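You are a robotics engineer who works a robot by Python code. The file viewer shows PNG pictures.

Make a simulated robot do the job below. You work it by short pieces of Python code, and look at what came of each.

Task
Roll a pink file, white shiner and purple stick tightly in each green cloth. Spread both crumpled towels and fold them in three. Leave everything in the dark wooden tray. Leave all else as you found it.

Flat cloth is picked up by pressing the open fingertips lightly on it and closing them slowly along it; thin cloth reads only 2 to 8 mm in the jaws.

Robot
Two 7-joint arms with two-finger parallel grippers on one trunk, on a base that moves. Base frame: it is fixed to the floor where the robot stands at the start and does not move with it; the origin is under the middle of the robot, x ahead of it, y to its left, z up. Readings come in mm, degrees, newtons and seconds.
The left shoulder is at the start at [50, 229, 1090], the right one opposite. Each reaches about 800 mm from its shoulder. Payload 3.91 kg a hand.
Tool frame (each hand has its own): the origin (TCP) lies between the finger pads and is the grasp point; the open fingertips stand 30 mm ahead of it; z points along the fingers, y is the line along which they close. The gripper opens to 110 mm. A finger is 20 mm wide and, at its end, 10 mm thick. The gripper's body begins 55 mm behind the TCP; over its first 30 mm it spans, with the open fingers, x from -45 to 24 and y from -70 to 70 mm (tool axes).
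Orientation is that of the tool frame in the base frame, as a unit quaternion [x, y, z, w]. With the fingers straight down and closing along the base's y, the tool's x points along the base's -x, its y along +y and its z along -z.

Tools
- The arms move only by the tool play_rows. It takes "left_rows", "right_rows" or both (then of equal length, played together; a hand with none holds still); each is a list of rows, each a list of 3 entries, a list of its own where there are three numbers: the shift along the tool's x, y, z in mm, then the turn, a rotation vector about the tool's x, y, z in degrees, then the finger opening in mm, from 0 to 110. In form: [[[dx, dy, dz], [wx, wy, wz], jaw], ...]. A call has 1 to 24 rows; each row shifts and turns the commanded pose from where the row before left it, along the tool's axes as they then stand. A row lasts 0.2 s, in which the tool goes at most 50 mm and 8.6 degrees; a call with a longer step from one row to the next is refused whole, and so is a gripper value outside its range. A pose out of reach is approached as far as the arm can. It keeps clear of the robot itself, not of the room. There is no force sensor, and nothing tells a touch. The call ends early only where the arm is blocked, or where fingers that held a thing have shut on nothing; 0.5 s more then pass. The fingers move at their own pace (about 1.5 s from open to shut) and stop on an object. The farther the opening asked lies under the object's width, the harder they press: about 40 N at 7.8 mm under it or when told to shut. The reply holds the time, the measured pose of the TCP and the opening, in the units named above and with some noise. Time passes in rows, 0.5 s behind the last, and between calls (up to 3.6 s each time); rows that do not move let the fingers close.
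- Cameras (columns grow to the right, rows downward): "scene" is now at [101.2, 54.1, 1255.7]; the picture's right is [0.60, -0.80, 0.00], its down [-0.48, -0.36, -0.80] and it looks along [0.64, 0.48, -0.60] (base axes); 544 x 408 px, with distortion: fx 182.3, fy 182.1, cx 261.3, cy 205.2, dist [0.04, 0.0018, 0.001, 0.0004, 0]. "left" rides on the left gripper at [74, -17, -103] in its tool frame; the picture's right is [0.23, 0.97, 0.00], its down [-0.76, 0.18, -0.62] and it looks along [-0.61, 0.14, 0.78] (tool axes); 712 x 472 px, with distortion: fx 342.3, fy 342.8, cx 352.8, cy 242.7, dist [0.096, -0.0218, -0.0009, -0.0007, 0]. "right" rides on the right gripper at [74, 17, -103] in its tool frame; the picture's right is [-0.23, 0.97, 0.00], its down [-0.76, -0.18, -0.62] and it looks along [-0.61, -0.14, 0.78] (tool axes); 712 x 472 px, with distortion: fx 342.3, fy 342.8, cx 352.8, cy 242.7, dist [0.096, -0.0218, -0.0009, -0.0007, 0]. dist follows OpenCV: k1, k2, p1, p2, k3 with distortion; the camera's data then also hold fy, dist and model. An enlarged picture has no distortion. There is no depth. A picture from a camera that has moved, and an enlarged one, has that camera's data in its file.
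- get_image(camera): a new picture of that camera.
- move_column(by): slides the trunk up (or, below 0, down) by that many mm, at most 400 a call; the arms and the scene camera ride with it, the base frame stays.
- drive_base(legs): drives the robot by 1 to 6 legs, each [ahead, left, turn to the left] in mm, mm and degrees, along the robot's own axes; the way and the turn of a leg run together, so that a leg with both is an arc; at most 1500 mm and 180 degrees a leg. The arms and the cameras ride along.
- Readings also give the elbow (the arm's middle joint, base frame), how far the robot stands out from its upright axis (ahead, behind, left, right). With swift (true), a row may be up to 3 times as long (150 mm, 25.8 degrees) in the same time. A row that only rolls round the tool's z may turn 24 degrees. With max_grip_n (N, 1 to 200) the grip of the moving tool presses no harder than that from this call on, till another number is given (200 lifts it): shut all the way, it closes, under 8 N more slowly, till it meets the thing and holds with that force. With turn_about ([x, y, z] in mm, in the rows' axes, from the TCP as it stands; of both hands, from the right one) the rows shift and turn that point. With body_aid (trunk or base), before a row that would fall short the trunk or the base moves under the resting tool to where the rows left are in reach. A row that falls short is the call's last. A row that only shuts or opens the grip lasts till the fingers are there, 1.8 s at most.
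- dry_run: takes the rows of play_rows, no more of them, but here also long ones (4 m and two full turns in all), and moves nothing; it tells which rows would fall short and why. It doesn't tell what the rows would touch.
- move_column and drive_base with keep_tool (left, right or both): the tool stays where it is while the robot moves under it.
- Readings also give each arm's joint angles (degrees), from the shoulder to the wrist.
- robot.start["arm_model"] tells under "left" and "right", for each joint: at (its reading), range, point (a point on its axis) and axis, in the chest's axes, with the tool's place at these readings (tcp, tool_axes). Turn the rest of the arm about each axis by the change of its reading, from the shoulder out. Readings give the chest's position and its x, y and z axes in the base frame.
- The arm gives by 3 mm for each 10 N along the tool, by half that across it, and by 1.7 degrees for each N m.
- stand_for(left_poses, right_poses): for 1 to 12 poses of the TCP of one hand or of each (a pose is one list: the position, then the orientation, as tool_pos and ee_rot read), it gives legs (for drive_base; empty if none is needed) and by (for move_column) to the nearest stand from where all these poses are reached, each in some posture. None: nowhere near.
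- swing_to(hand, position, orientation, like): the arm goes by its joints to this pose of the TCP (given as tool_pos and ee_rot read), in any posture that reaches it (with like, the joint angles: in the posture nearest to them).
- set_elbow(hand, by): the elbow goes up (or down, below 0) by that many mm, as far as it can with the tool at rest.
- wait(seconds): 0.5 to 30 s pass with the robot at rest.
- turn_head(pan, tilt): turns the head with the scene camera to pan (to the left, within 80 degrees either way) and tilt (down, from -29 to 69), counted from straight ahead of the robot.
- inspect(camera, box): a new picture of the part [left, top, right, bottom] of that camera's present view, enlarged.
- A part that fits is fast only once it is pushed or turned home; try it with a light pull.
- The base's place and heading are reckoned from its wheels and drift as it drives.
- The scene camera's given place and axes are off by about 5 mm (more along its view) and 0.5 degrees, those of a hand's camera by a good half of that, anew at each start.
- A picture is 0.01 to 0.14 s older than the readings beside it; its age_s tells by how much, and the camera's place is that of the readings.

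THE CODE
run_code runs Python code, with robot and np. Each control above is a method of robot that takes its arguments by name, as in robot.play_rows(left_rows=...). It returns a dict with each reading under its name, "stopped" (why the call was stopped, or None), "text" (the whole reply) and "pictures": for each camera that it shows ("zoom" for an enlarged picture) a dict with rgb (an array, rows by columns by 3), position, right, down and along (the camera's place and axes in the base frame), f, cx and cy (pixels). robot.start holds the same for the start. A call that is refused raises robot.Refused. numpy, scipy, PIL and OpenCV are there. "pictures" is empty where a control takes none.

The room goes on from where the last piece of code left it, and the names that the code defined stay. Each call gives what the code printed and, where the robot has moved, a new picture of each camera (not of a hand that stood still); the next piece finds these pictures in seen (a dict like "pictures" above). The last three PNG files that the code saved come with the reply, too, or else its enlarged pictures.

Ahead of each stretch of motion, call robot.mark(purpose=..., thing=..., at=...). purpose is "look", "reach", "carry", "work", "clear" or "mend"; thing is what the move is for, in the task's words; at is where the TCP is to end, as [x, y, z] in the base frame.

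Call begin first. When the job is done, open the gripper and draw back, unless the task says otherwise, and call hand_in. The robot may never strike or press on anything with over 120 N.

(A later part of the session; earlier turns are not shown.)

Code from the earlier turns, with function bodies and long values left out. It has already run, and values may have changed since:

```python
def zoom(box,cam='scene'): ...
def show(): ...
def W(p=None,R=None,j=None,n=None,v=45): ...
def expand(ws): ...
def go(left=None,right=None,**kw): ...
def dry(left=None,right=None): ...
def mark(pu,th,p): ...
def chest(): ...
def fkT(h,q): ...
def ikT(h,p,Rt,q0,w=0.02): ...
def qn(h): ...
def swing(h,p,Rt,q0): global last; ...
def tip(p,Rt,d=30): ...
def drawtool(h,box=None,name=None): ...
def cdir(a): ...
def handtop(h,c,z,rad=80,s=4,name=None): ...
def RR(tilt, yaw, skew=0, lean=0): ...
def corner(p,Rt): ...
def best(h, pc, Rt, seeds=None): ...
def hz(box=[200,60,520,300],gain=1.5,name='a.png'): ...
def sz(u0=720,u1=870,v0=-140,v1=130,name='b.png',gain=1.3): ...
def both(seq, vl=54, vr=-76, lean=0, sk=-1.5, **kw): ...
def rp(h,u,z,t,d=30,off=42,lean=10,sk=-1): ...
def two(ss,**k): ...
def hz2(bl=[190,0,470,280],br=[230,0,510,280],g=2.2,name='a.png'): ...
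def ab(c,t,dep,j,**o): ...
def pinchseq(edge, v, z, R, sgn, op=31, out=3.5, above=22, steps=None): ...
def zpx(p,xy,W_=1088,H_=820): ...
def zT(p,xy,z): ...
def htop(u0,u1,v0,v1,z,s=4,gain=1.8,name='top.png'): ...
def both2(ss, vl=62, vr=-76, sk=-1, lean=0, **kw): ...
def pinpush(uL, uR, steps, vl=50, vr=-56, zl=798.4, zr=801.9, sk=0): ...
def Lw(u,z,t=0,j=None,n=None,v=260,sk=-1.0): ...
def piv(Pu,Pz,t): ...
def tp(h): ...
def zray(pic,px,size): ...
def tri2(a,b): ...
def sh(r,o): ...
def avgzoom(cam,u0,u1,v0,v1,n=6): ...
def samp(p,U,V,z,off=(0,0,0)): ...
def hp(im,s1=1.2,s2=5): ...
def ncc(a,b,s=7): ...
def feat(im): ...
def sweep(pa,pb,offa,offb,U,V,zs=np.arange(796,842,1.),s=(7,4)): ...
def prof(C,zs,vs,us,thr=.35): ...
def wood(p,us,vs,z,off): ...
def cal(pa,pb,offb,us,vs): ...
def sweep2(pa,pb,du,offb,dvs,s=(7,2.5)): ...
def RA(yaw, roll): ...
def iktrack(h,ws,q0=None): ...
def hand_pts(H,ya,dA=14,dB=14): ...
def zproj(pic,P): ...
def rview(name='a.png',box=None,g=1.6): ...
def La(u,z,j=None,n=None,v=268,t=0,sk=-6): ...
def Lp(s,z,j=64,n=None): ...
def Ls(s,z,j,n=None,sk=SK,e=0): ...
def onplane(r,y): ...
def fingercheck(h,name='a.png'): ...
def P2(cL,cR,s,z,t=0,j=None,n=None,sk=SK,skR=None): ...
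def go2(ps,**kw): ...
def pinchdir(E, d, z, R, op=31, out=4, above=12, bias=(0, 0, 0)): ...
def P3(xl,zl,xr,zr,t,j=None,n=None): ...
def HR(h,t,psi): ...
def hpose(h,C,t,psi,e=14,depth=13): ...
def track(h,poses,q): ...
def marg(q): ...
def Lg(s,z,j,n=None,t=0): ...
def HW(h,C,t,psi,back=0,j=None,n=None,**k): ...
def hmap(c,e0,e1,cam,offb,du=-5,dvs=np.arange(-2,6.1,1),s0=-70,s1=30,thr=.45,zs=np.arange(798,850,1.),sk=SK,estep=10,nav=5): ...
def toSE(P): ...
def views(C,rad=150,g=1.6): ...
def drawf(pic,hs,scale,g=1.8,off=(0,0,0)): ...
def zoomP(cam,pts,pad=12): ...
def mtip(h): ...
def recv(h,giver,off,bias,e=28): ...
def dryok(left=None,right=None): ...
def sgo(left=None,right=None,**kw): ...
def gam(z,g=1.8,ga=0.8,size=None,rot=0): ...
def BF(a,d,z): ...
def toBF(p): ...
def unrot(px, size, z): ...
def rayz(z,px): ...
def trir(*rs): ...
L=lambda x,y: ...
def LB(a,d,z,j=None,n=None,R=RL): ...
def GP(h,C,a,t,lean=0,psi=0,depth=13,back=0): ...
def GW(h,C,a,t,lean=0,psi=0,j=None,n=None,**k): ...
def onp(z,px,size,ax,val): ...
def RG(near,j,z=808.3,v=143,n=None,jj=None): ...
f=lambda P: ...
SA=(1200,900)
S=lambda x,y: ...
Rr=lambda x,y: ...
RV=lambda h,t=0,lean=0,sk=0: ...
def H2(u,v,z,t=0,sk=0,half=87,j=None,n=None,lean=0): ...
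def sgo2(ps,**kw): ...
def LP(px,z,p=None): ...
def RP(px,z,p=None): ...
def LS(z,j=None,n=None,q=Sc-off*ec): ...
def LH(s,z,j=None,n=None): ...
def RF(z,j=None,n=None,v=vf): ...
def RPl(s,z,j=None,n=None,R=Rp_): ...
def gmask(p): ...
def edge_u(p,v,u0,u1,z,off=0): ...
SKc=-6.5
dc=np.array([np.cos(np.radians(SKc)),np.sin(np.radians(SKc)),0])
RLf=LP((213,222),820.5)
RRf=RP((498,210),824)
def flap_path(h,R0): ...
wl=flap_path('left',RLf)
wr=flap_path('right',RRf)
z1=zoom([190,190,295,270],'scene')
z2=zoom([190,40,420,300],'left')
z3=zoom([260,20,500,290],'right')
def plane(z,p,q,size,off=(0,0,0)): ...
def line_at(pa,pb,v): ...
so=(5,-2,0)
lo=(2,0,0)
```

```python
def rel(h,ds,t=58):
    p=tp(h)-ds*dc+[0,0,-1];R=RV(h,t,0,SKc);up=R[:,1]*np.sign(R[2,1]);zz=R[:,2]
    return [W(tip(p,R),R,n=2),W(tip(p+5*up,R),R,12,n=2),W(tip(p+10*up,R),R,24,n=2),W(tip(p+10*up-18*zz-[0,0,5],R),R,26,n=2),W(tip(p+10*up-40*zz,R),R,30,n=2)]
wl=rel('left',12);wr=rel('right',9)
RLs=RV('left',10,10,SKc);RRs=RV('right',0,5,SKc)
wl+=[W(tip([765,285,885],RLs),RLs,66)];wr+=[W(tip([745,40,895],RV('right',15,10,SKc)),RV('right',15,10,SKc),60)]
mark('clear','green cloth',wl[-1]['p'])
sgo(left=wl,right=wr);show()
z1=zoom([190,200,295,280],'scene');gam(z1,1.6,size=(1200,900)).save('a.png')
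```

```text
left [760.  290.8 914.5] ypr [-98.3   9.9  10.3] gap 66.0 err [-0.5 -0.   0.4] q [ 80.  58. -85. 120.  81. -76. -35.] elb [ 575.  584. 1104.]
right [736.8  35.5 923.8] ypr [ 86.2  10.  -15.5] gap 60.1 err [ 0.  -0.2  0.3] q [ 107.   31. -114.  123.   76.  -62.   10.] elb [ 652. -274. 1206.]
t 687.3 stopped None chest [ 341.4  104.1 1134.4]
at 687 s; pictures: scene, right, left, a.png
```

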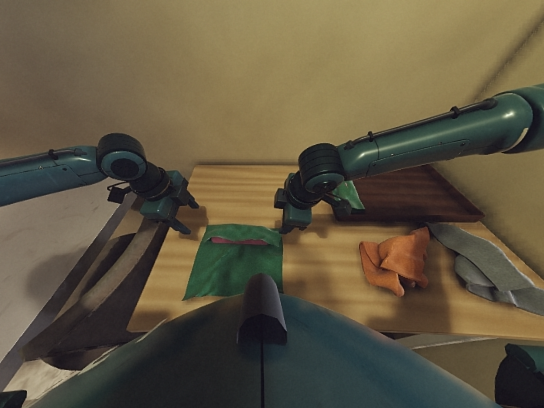

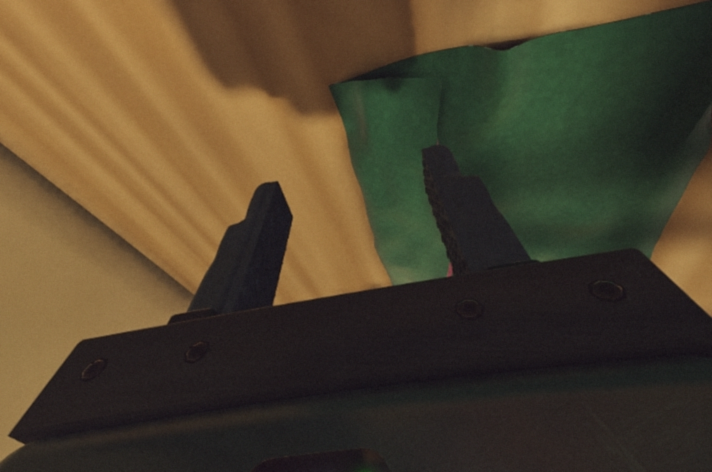

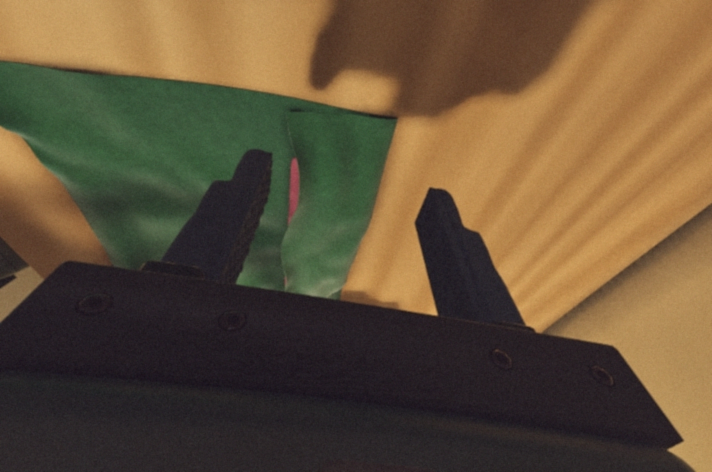

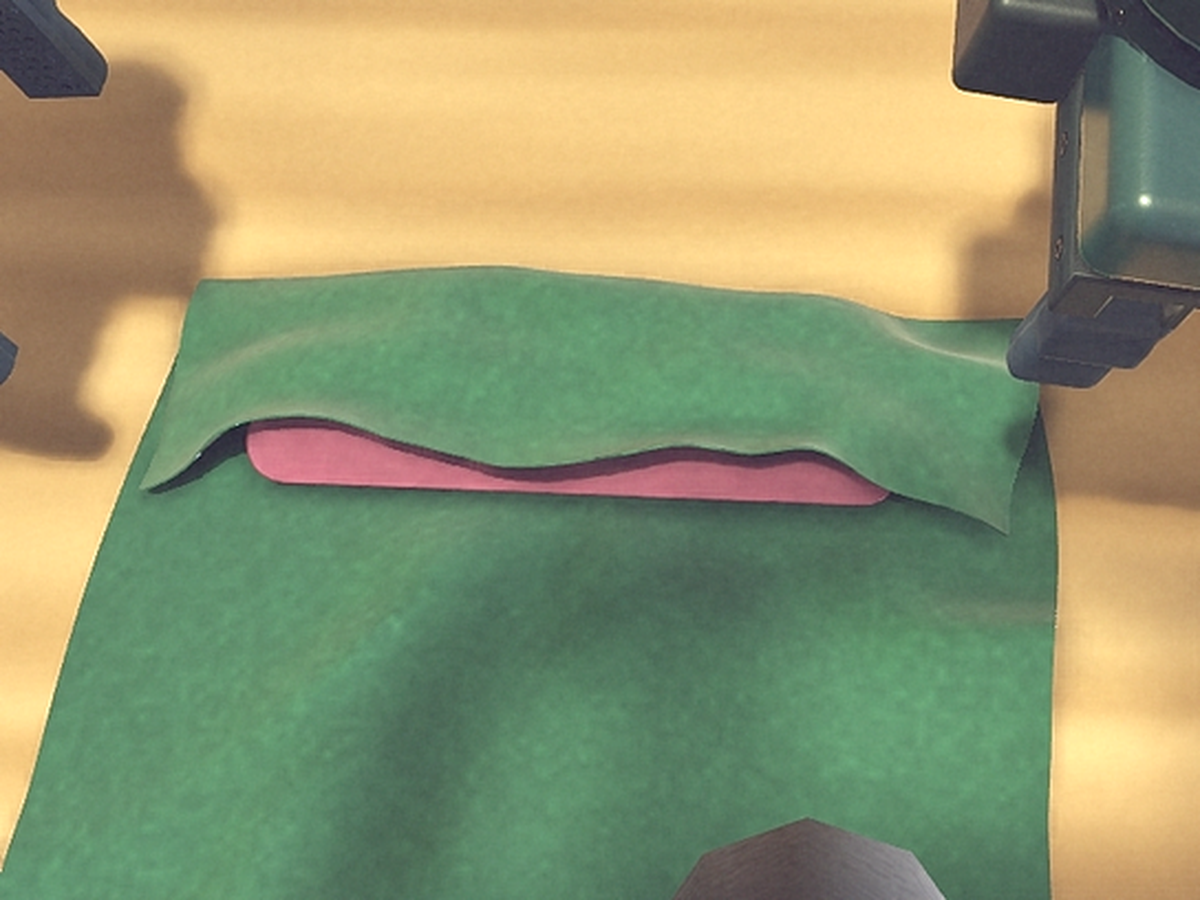

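```python
hmap((765,160),-20,110,'left',(-2,0,0),du=-5,s0=-44,s1=44,sk=SKc,nav=4)
z2=zoom([260,90,420,310],'left');gam(z2,2.8,size=(1200,900)).save('b.png')
for nm,px,zz in(('fnL',(290,482),807),('fnR',(860,503),807),('flapM',(530,468),816),('flap2',(690,448),820),('flapL',(300,417),820),('cL',(142,490),802),('cR',(1007,533),802)):
    print(nm,(onp(z1,px,SA,2,zz)+so).round())
z1b=zoom([205,228,275,252],'scene');gam(z1b,2.5,size=(1400,1050)).save('a.png')
```

```text
s   -44 -40 -36 -32 -28 -24 -20 -16 -12  -8  -4   0   4   8  12  16  20  24  28  32  36  40
110  -2  -2   .   .   .   3   1   2   3   1  11  -2   3   2   6   5   5   3   .   .   .   .
100  -2  -2   .   .   .   2  17  15   .  38  23  21   .   2   7   7   6   2   .   .   .   .
 90  -2  -2  -2   .   .   .   .  37  27  42  23  21  34  10   7   8  14   .   .   .   .   .
 80  -2  -2  -2   .   .   .  37  15  33  22  20   .  35  33   2   1  17   .   .   .   .   .
 70   .  -2  -2   .   .   .  37   .  22  22  23  33   .   .  -1  24  17   .   1   .   .   .
 60   .  -2  -2   .   .   .   .   .  23  24  25  24   .  33  33   0   .  17   3   .   .   .
 50   .  -2  -2   .   .   .  24  22  23  25  25  25   .  33  23  23  25   .   .   .   .   .
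 40   .  -2  -1  47   .   .  23  23  24  25  26  25   7  25  10  24  24   .   8   1   .   .
 30   7   .  -1  48   .  23  23  23  24  25  25  -1  -2  24  24  24  25   .   .   .   .   .
 20   .   .   0   .  23  23  23  23  24  24  25  29  23  24  23  25  25  23   .   .   .   .
 10   .  11  -1   .  24  23  23  23  23  32  24  23  23  13   .   6  25  16   .   .   .   .
  0   0   0   0   .   .  24  23  22  22  22  24  24  33   .  24   .   .   .   .   .   .   .
-10   7   0  -1   .   .   .  23  23  23   2  23  24  24  24   .   .   .   .   .  -1   .   .
-20   0   .   .   .   .   .   .   .   .  24   3   .   .  -2  19   .   .   .   .   .   .   .
fnL [739. 233. 807.]
fnR [730.  85. 807.]
flapM [737. 170. 816.]
flap2 [740. 129. 820.]
flapL [750. 230. 820.]
cL [740. 273. 802.]
cR [724.  47. 802.]
at 687 s; pictures: b.png, a.png
```

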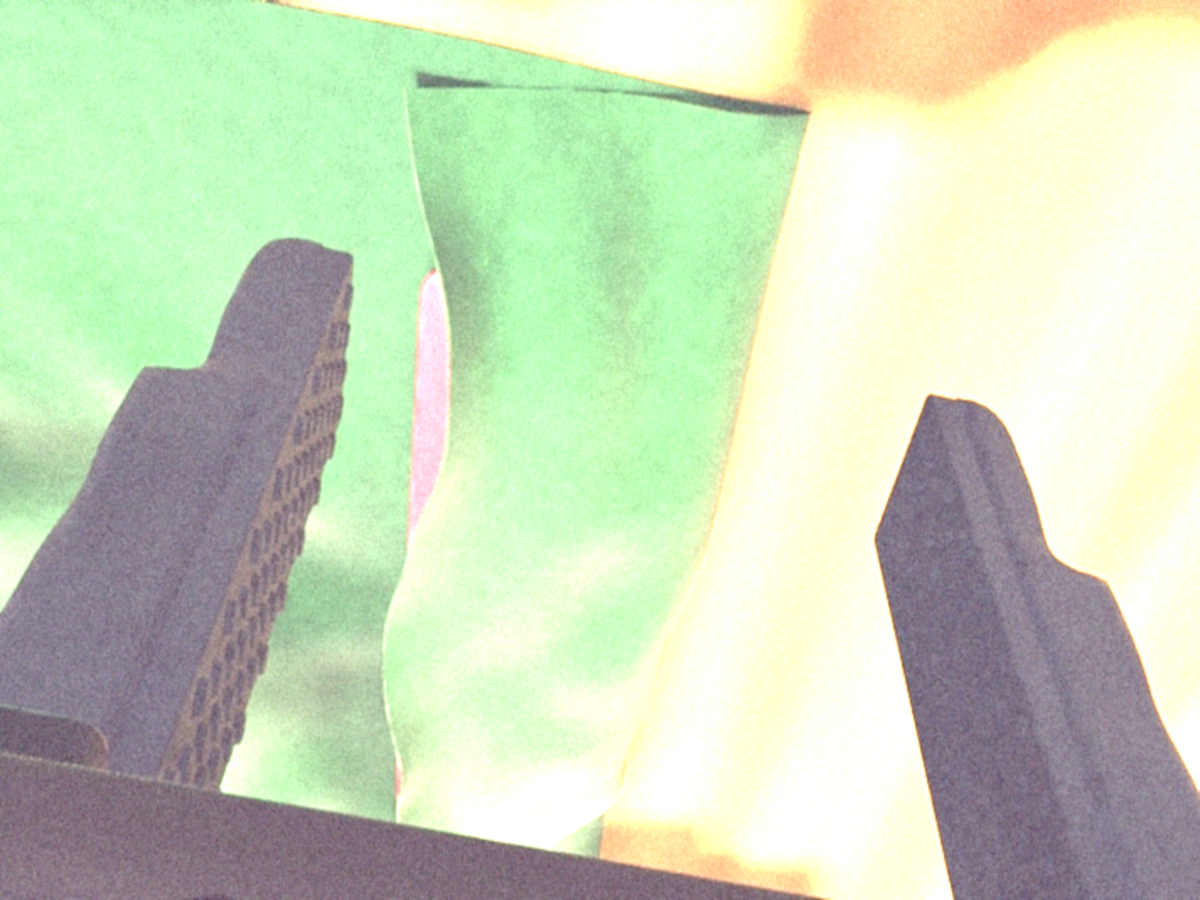

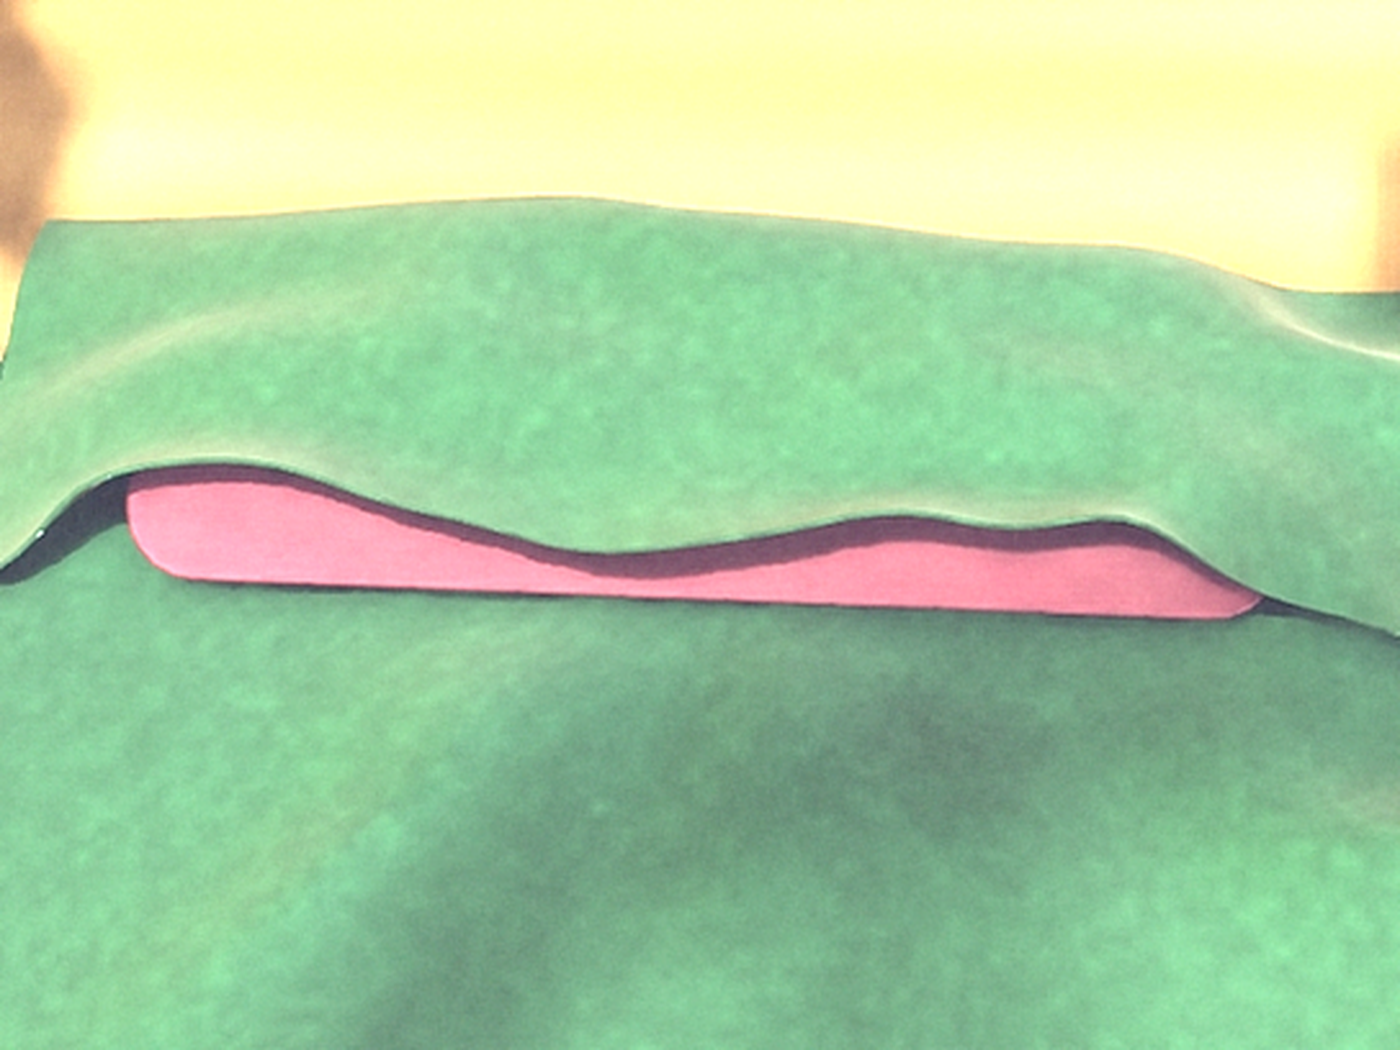

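```python
SKc=-5;dc=np.array([np.cos(np.radians(SKc)),np.sin(np.radians(SKc)),0]);ec=np.array([-dc[1],dc[0],0])
Rpu=RV('right',46,13,SKc);upR=Rpu[:,1]*np.sign(Rpu[2,1])
def PU(u,z,n=None,j=36): return W(tip(np.array([u,134,z])+j/2*upR,Rpu),Rpu,j,n=n)   # inner corner of the near finger
RLg=RV('left',0,12,SKc)
def LG(near,j,z=804.6,v=177,n=None,jj=None): return W(tip(np.array([near,v,z])+j/2*dc,RLg),RLg,j if jj is None else jj,n=n)
wr=[W(tip([715,100,870],RV('right',35,12,SKc)),RV('right',35,12,SKc),36),PU(712,830),PU(716,814,n=2),PU(741,814,n=5)]
wl=[W(),W(),W(),LG(743,58,868,v=215)]
mark('work','pink file',wr[-1]['p'])
sgo(left=wl,right=wr,max_grip_n=5);show()
z2=zoom([240,40,480,310],'left');gam(z2,2.8,size=(1200,900)).save('b.png')
z3=zoom([240,0,520,290],'right');gam(z3,3.5,size=(1200,900)).save('c.png')
z1=zoom([190,200,295,280],'scene');gam(z1,1.6,size=(1200,900)).save('a.png')
```

```text
left [772.  218.2 897. ] ypr [-95.4  11.8   0.1] gap 59.0 err [-0.5 -0.5 -0.3] q [ 79.  42. -86. 108.  87. -79. -30.] elb [ 636.  523. 1091.]
right [731.9 127.5 847.6] ypr [ 94.5   8.9 -46.9] gap 35.1 err [-0.1 -0.6  0.3] q [  93.    4. -126.  119.   27.  -79.   46.] elb [ 699. -135. 1138.]
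t 690.2 stopped None chest [ 341.4  104.  1136. ]
at 690 s; pictures: scene, right, left, b.png, c.png, a.png
```

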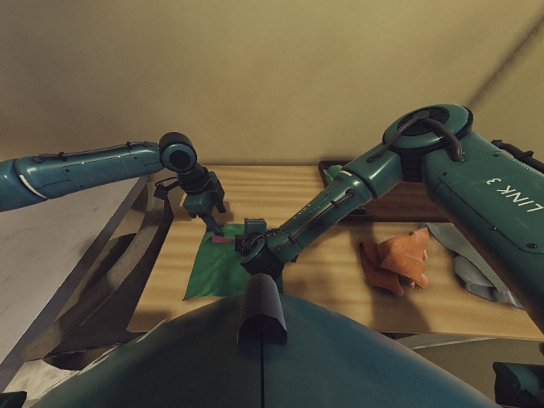

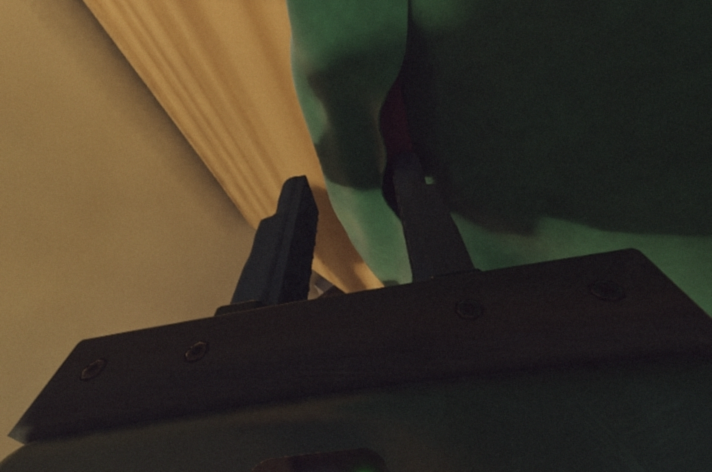

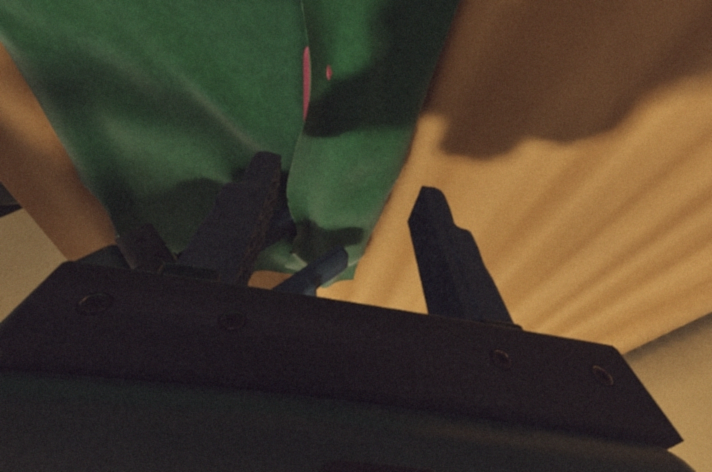

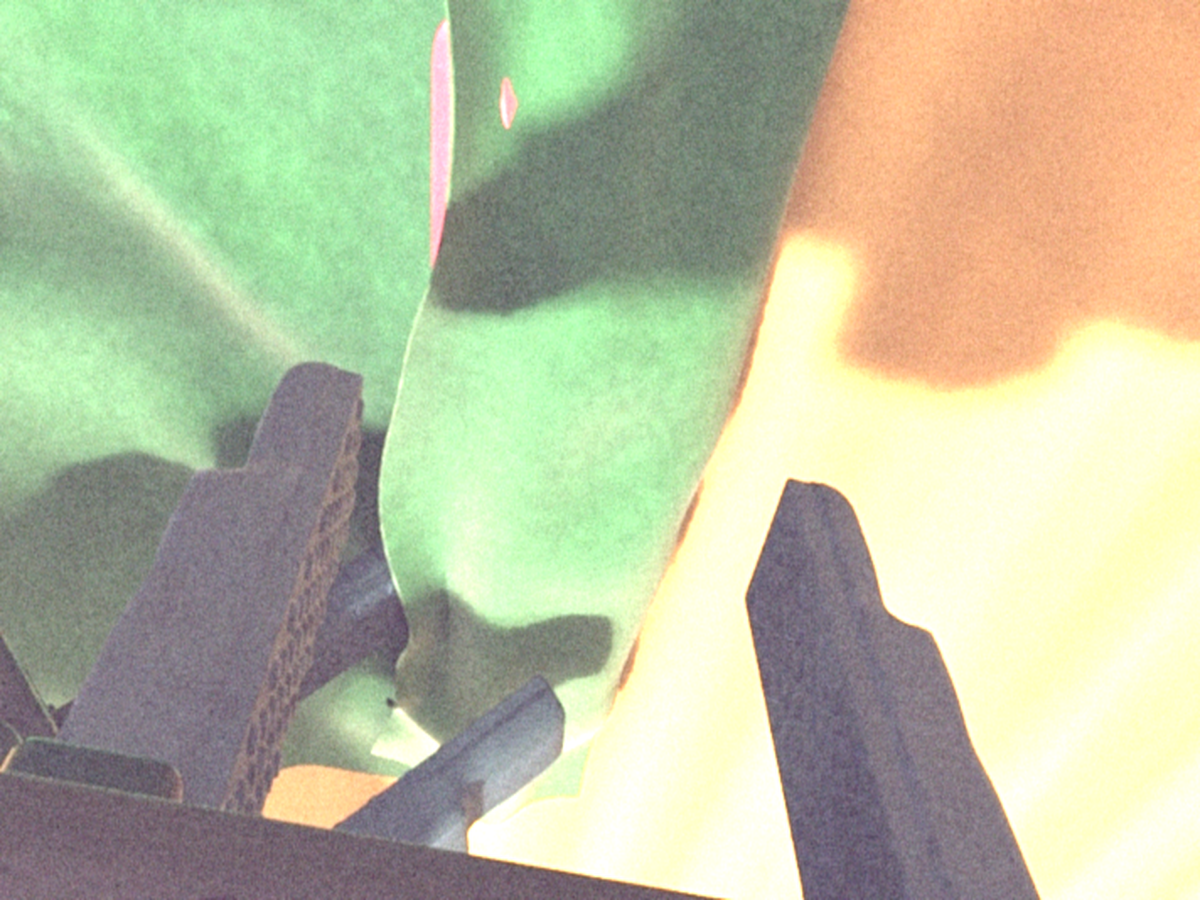

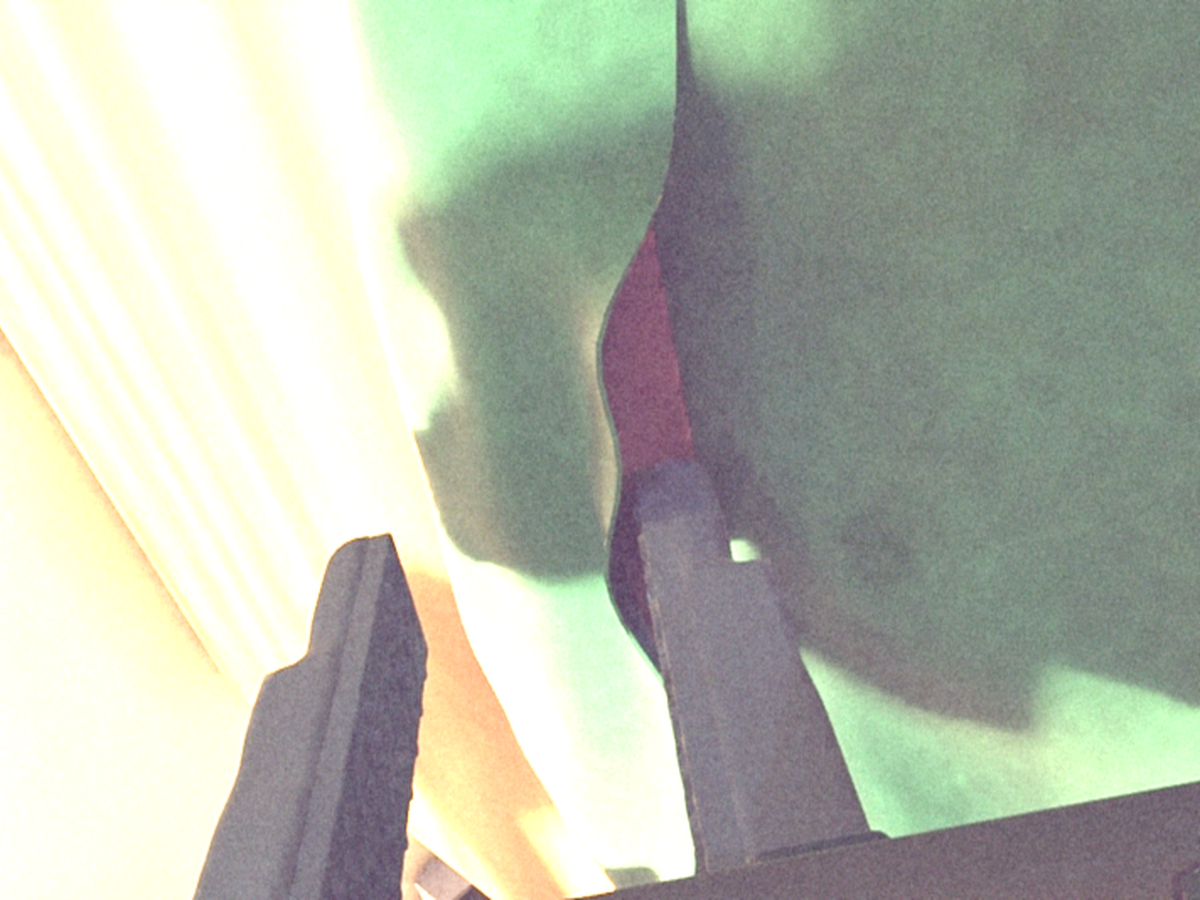

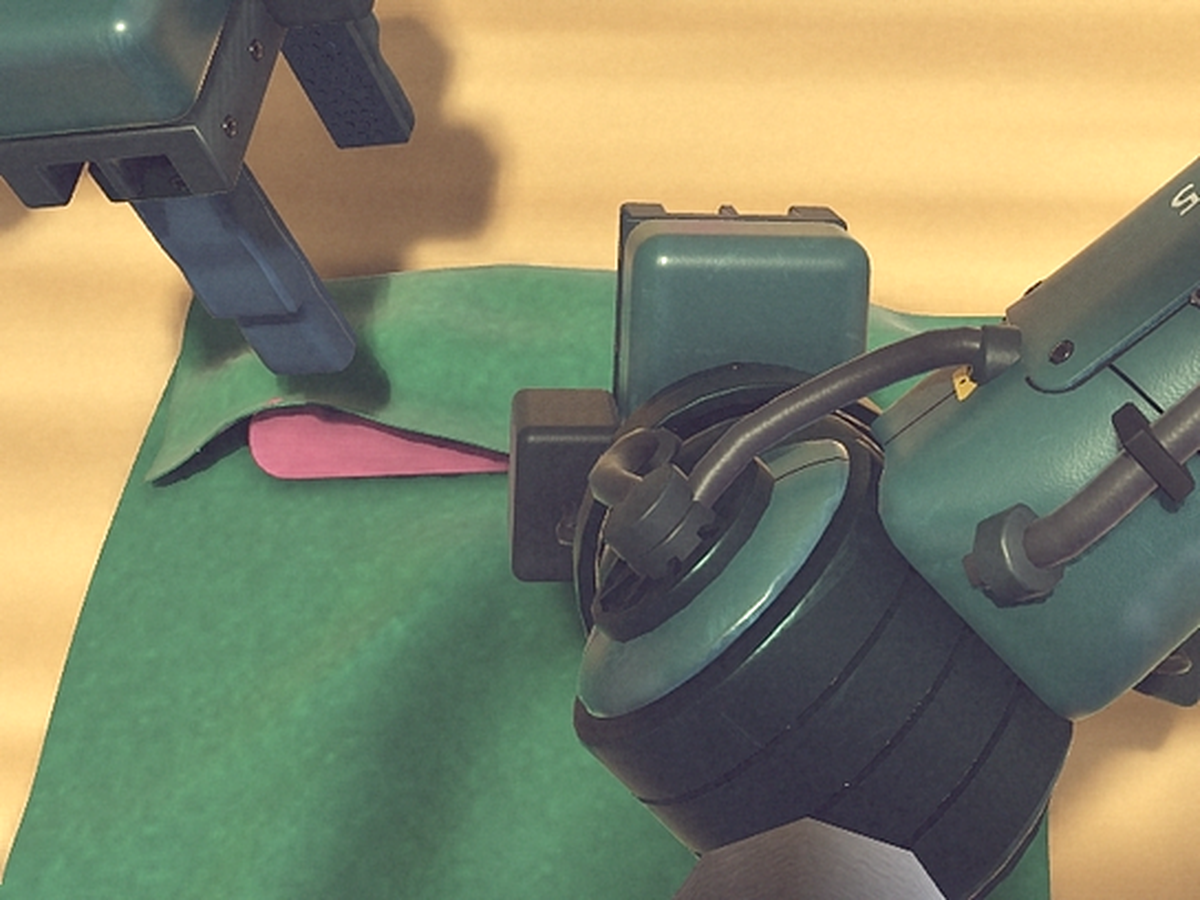

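```python
sgo(right=[PU(748,813,n=3)]);show()
z2=zoom([240,20,480,290],'left');gam(z2,2.8,size=(1200,900)).save('b.png')
z3=zoom([240,0,520,290],'right');gam(z3,3.5,size=(1200,900)).save('c.png')
z1=zoom([198,215,248,255],'scene');gam(z1,1.9,size=(1200,900)).save('a.png')
```

```text
left [772.  218.4 897. ] ypr [-95.4  11.8   0.1] gap 59.0 err [-0.4 -0.3 -0.3] q [ 79.  42. -86. 108.  87. -79. -30.] elb [ 635.  524. 1091.]
right [739.  127.9 846.5] ypr [ 94.5   8.9 -46.9] gap 35.1 err [ 0.1 -0.1  0.2] q [  93.    4. -126.  118.   27.  -78.   45.] elb [ 700. -136. 1138.]
t 691.1 stopped None chest [ 341.4  104.  1136. ]
at 691 s; pictures: scene, right, b.png, c.png, a.png
```

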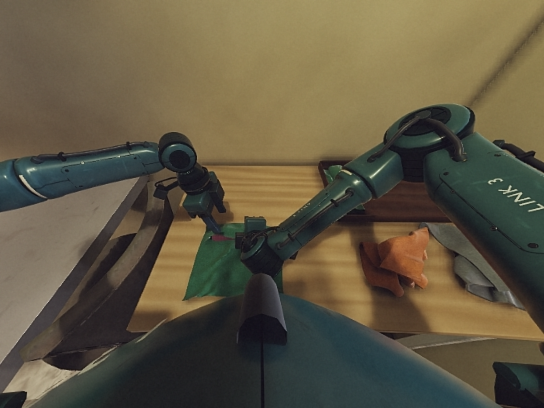

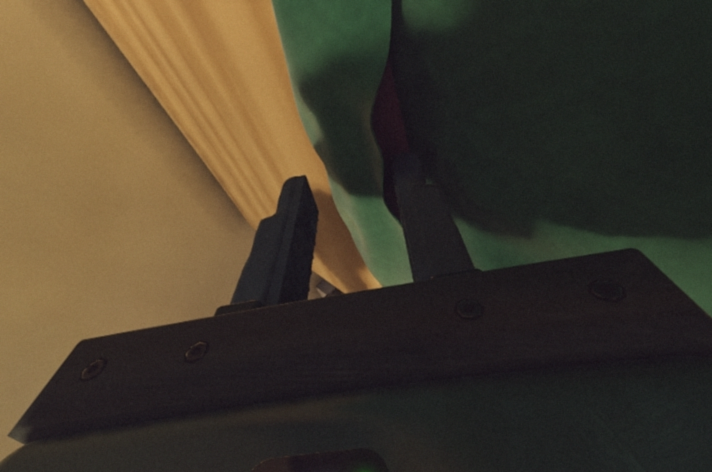

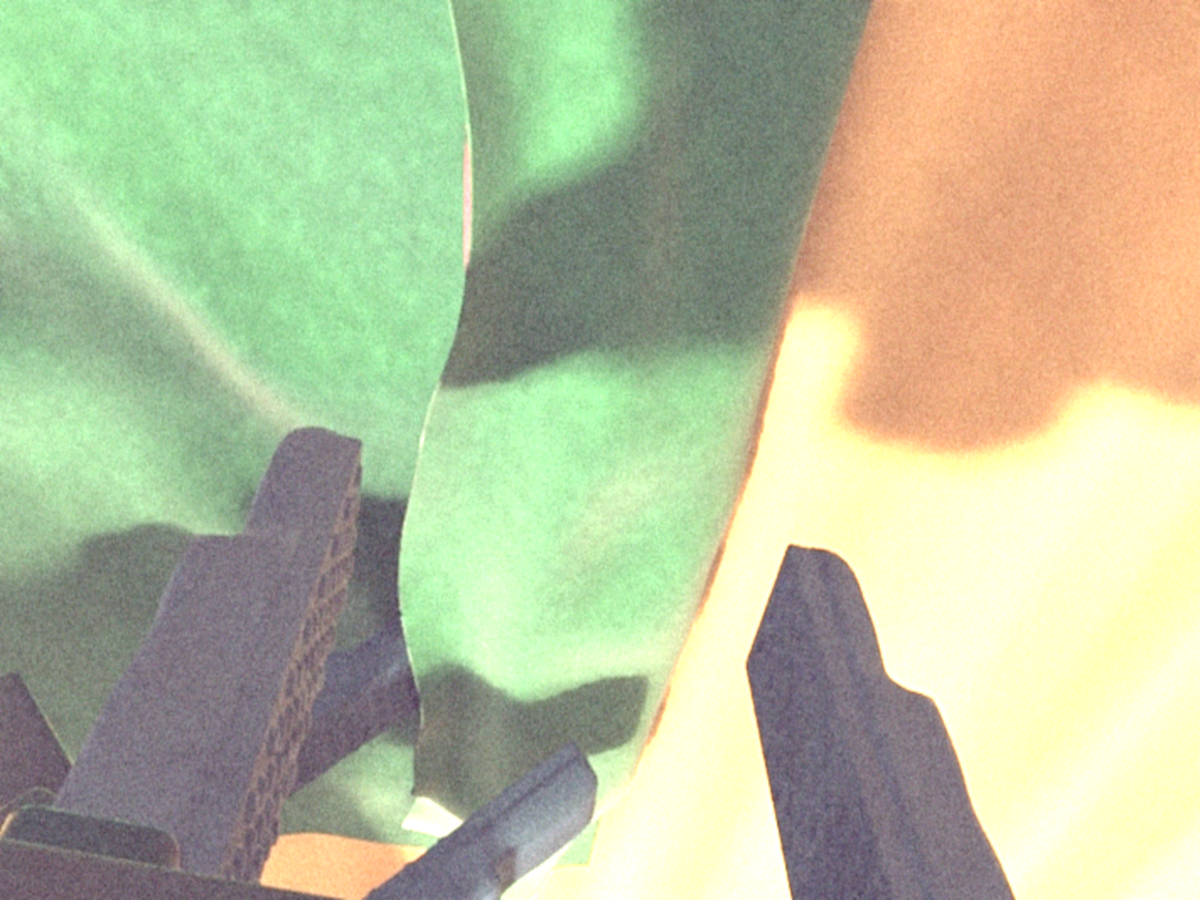

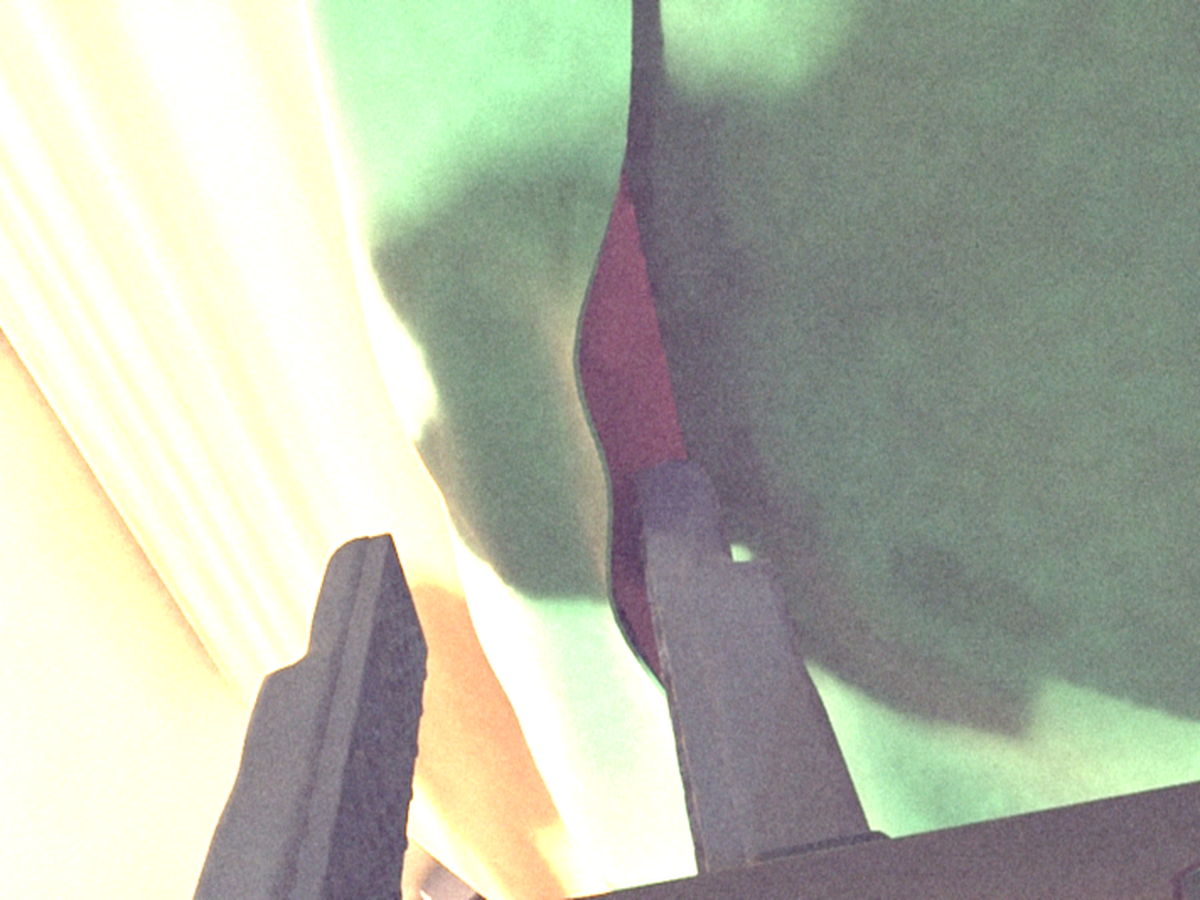

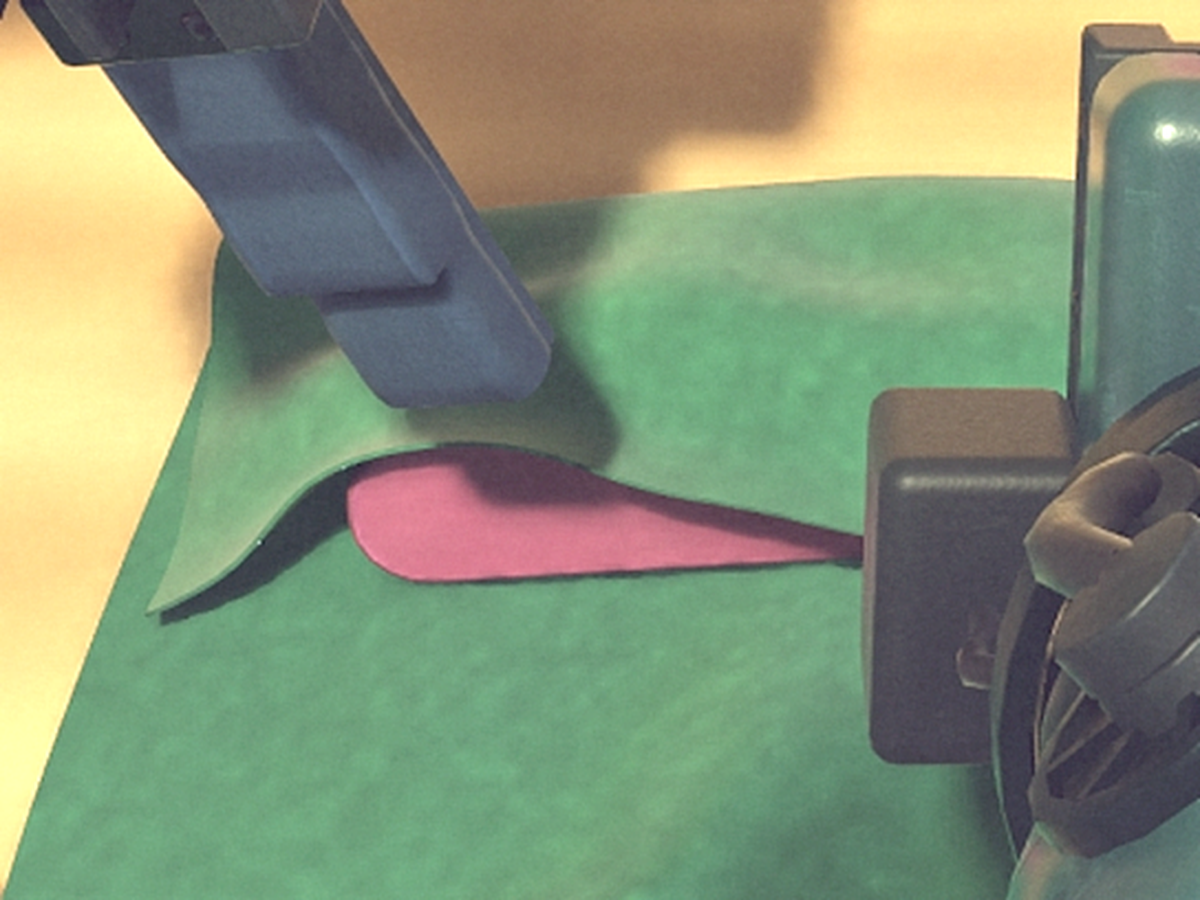

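```python
print('foot',(onp(z1,(850,562),SA,2,805)+so).round(1),(onp(z1,(430,580),SA,2,805)+so).round(1))
A=plane(z1,(750,512),(855,534),SA,so);Bq=plane(z2,(420,450),(400,570),SA,lo)
for v in(170,180,190):print('flap edge',line_at(A,Bq,v))
print('far',[(onp(z2,p,SA,2,806)+lo).round() for p in((790,290),(745,470),(700,600),(650,735))])
print([(onp(z2,p,SA,2,820)+lo).round() for p in((790,290),(745,470),(700,600),(650,735))])
hmap((768,165),-10,60,'left',(-2,0,0),du=-5,s0=-40,s1=44,sk=0,nav=4)
```

```text
foot [749.4 178.8 805. ] [747.4 234.5 805. ]
flap edge [742.5 170.  820.8]
flap edge [743.9 180.  822.7]
flap edge [745.3 190.  824.6]
far [array([808., 221., 806.]), array([809., 186., 806.]), array([807., 153., 806.]), array([804., 109., 806.])]
[array([805., 229., 820.]), array([806., 196., 820.]), array([804., 166., 820.]), array([801., 125., 820.])]
s   -40 -36 -32 -28 -24 -20 -16 -12  -8  -4   0   4   8  12  16  20  24  28  32  36  40
 60  30  -2  -2  -2  -2  -2   .   .   .   .   .   .   .   .   .   .   .   .   .   .   .
 50   .  -2  -2  -2  -2  -2   .   .   .   .   .   .  30   .   .   .   .   .   .   .   .
 40   .  -1  -1  -2  -2   .   .  25  25  25  27  29  29  28  19   .  12   .   .   .   .
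 30   .   0   0   0   0   .  24  24  24  26  27  29  29  28   .   .   0  22   .   .   .
 20   .   2   1   1   .   .  24  24  24  26   6  29  11  41  25  23  23  23   .   .   .
 10   .   .   .   .   .   .  39  41  14  29  28  29  11   .  25  23  24  24   8   .   .
  0   .   .   .   .   .   .   .   .   .   .  28  28  22  15  26  25  24  23   5   1   .
-10   .   .   .   .   .   .   .   .   .  32  28  28  27  15   8   8  -1   .   .   .   .
at 691 s; pictures: 1447_zoom.png, 1448_zoom.png, 1449_zoom.png
```

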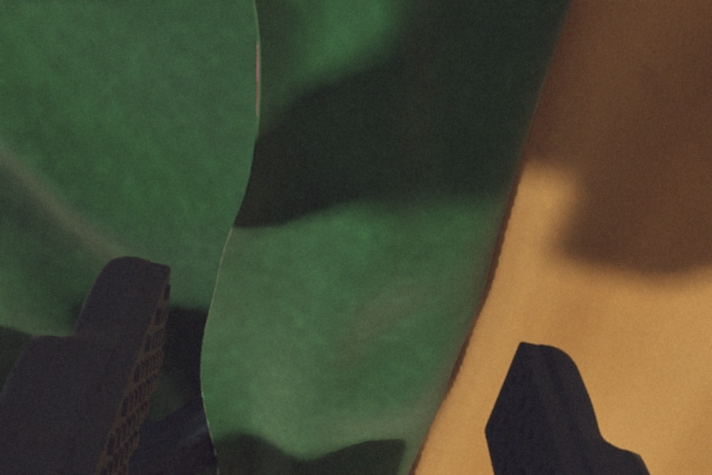

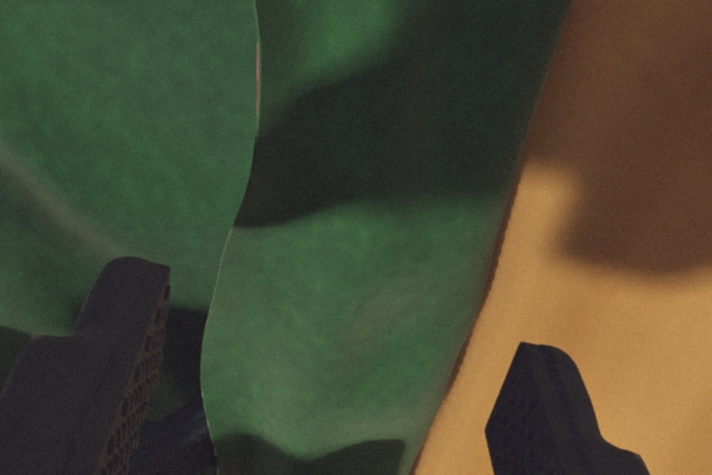

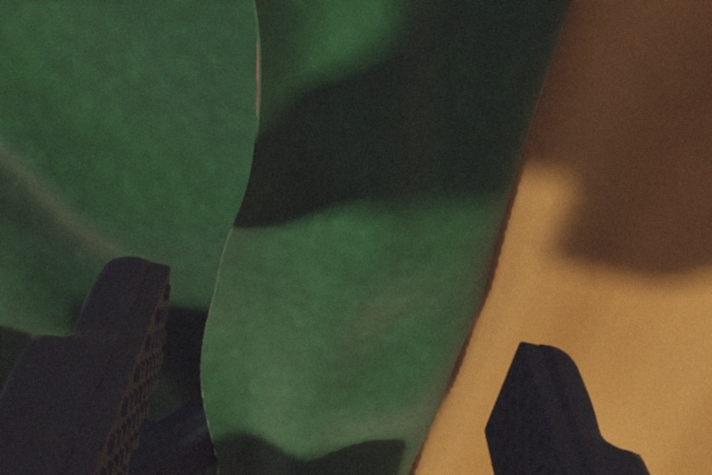

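```python
RLg=RV('left',0,11,-3);dg=np.array([np.cos(np.radians(-3)),np.sin(np.radians(-3)),0])
def LG(near,j,z=804.3,v=175,n=None,jj=None): return W(tip(np.array([near,v,z])+j/2*dg,RLg),RLg,j if jj is None else jj,n=n)
wl=[LG(753,64,840,n=2),LG(753,64,819,n=3),LG(749,64,812,n=2),LG(746.5,64,807,n=2),LG(746.5,64,n=1)]
mark('reach','green cloth',wl[-1]['p'])
sgo(left=wl,max_grip_n=5);show()
z2=zoom([220,20,480,290],'left');gam(z2,4,size=(1200,900)).save('b.png')
z3=zoom([330,100,500,290],'right');gam(z3,4.5,size=(1200,900)).save('c.png')
```

```text
left [778.5 179.1 833.1] ypr [-92.9  10.7  -0.2] gap 64.2 err [-0.2  0.1 -0.6] q [ 73.  34. -90. 100.  79. -74. -26.] elb [ 654.  484. 1058.]
right [738.9 127.9 846.4] ypr [ 94.5   8.9 -46.9] gap 35.1 err [-0.  -0.1  0.1] q [  93.    4. -126.  118.   27.  -78.   45.] elb [ 700. -136. 1138.]
t 694.0 stopped None chest [ 341.4  104.  1136. ]
at 694 s; pictures: scene, left, b.png, c.png
```

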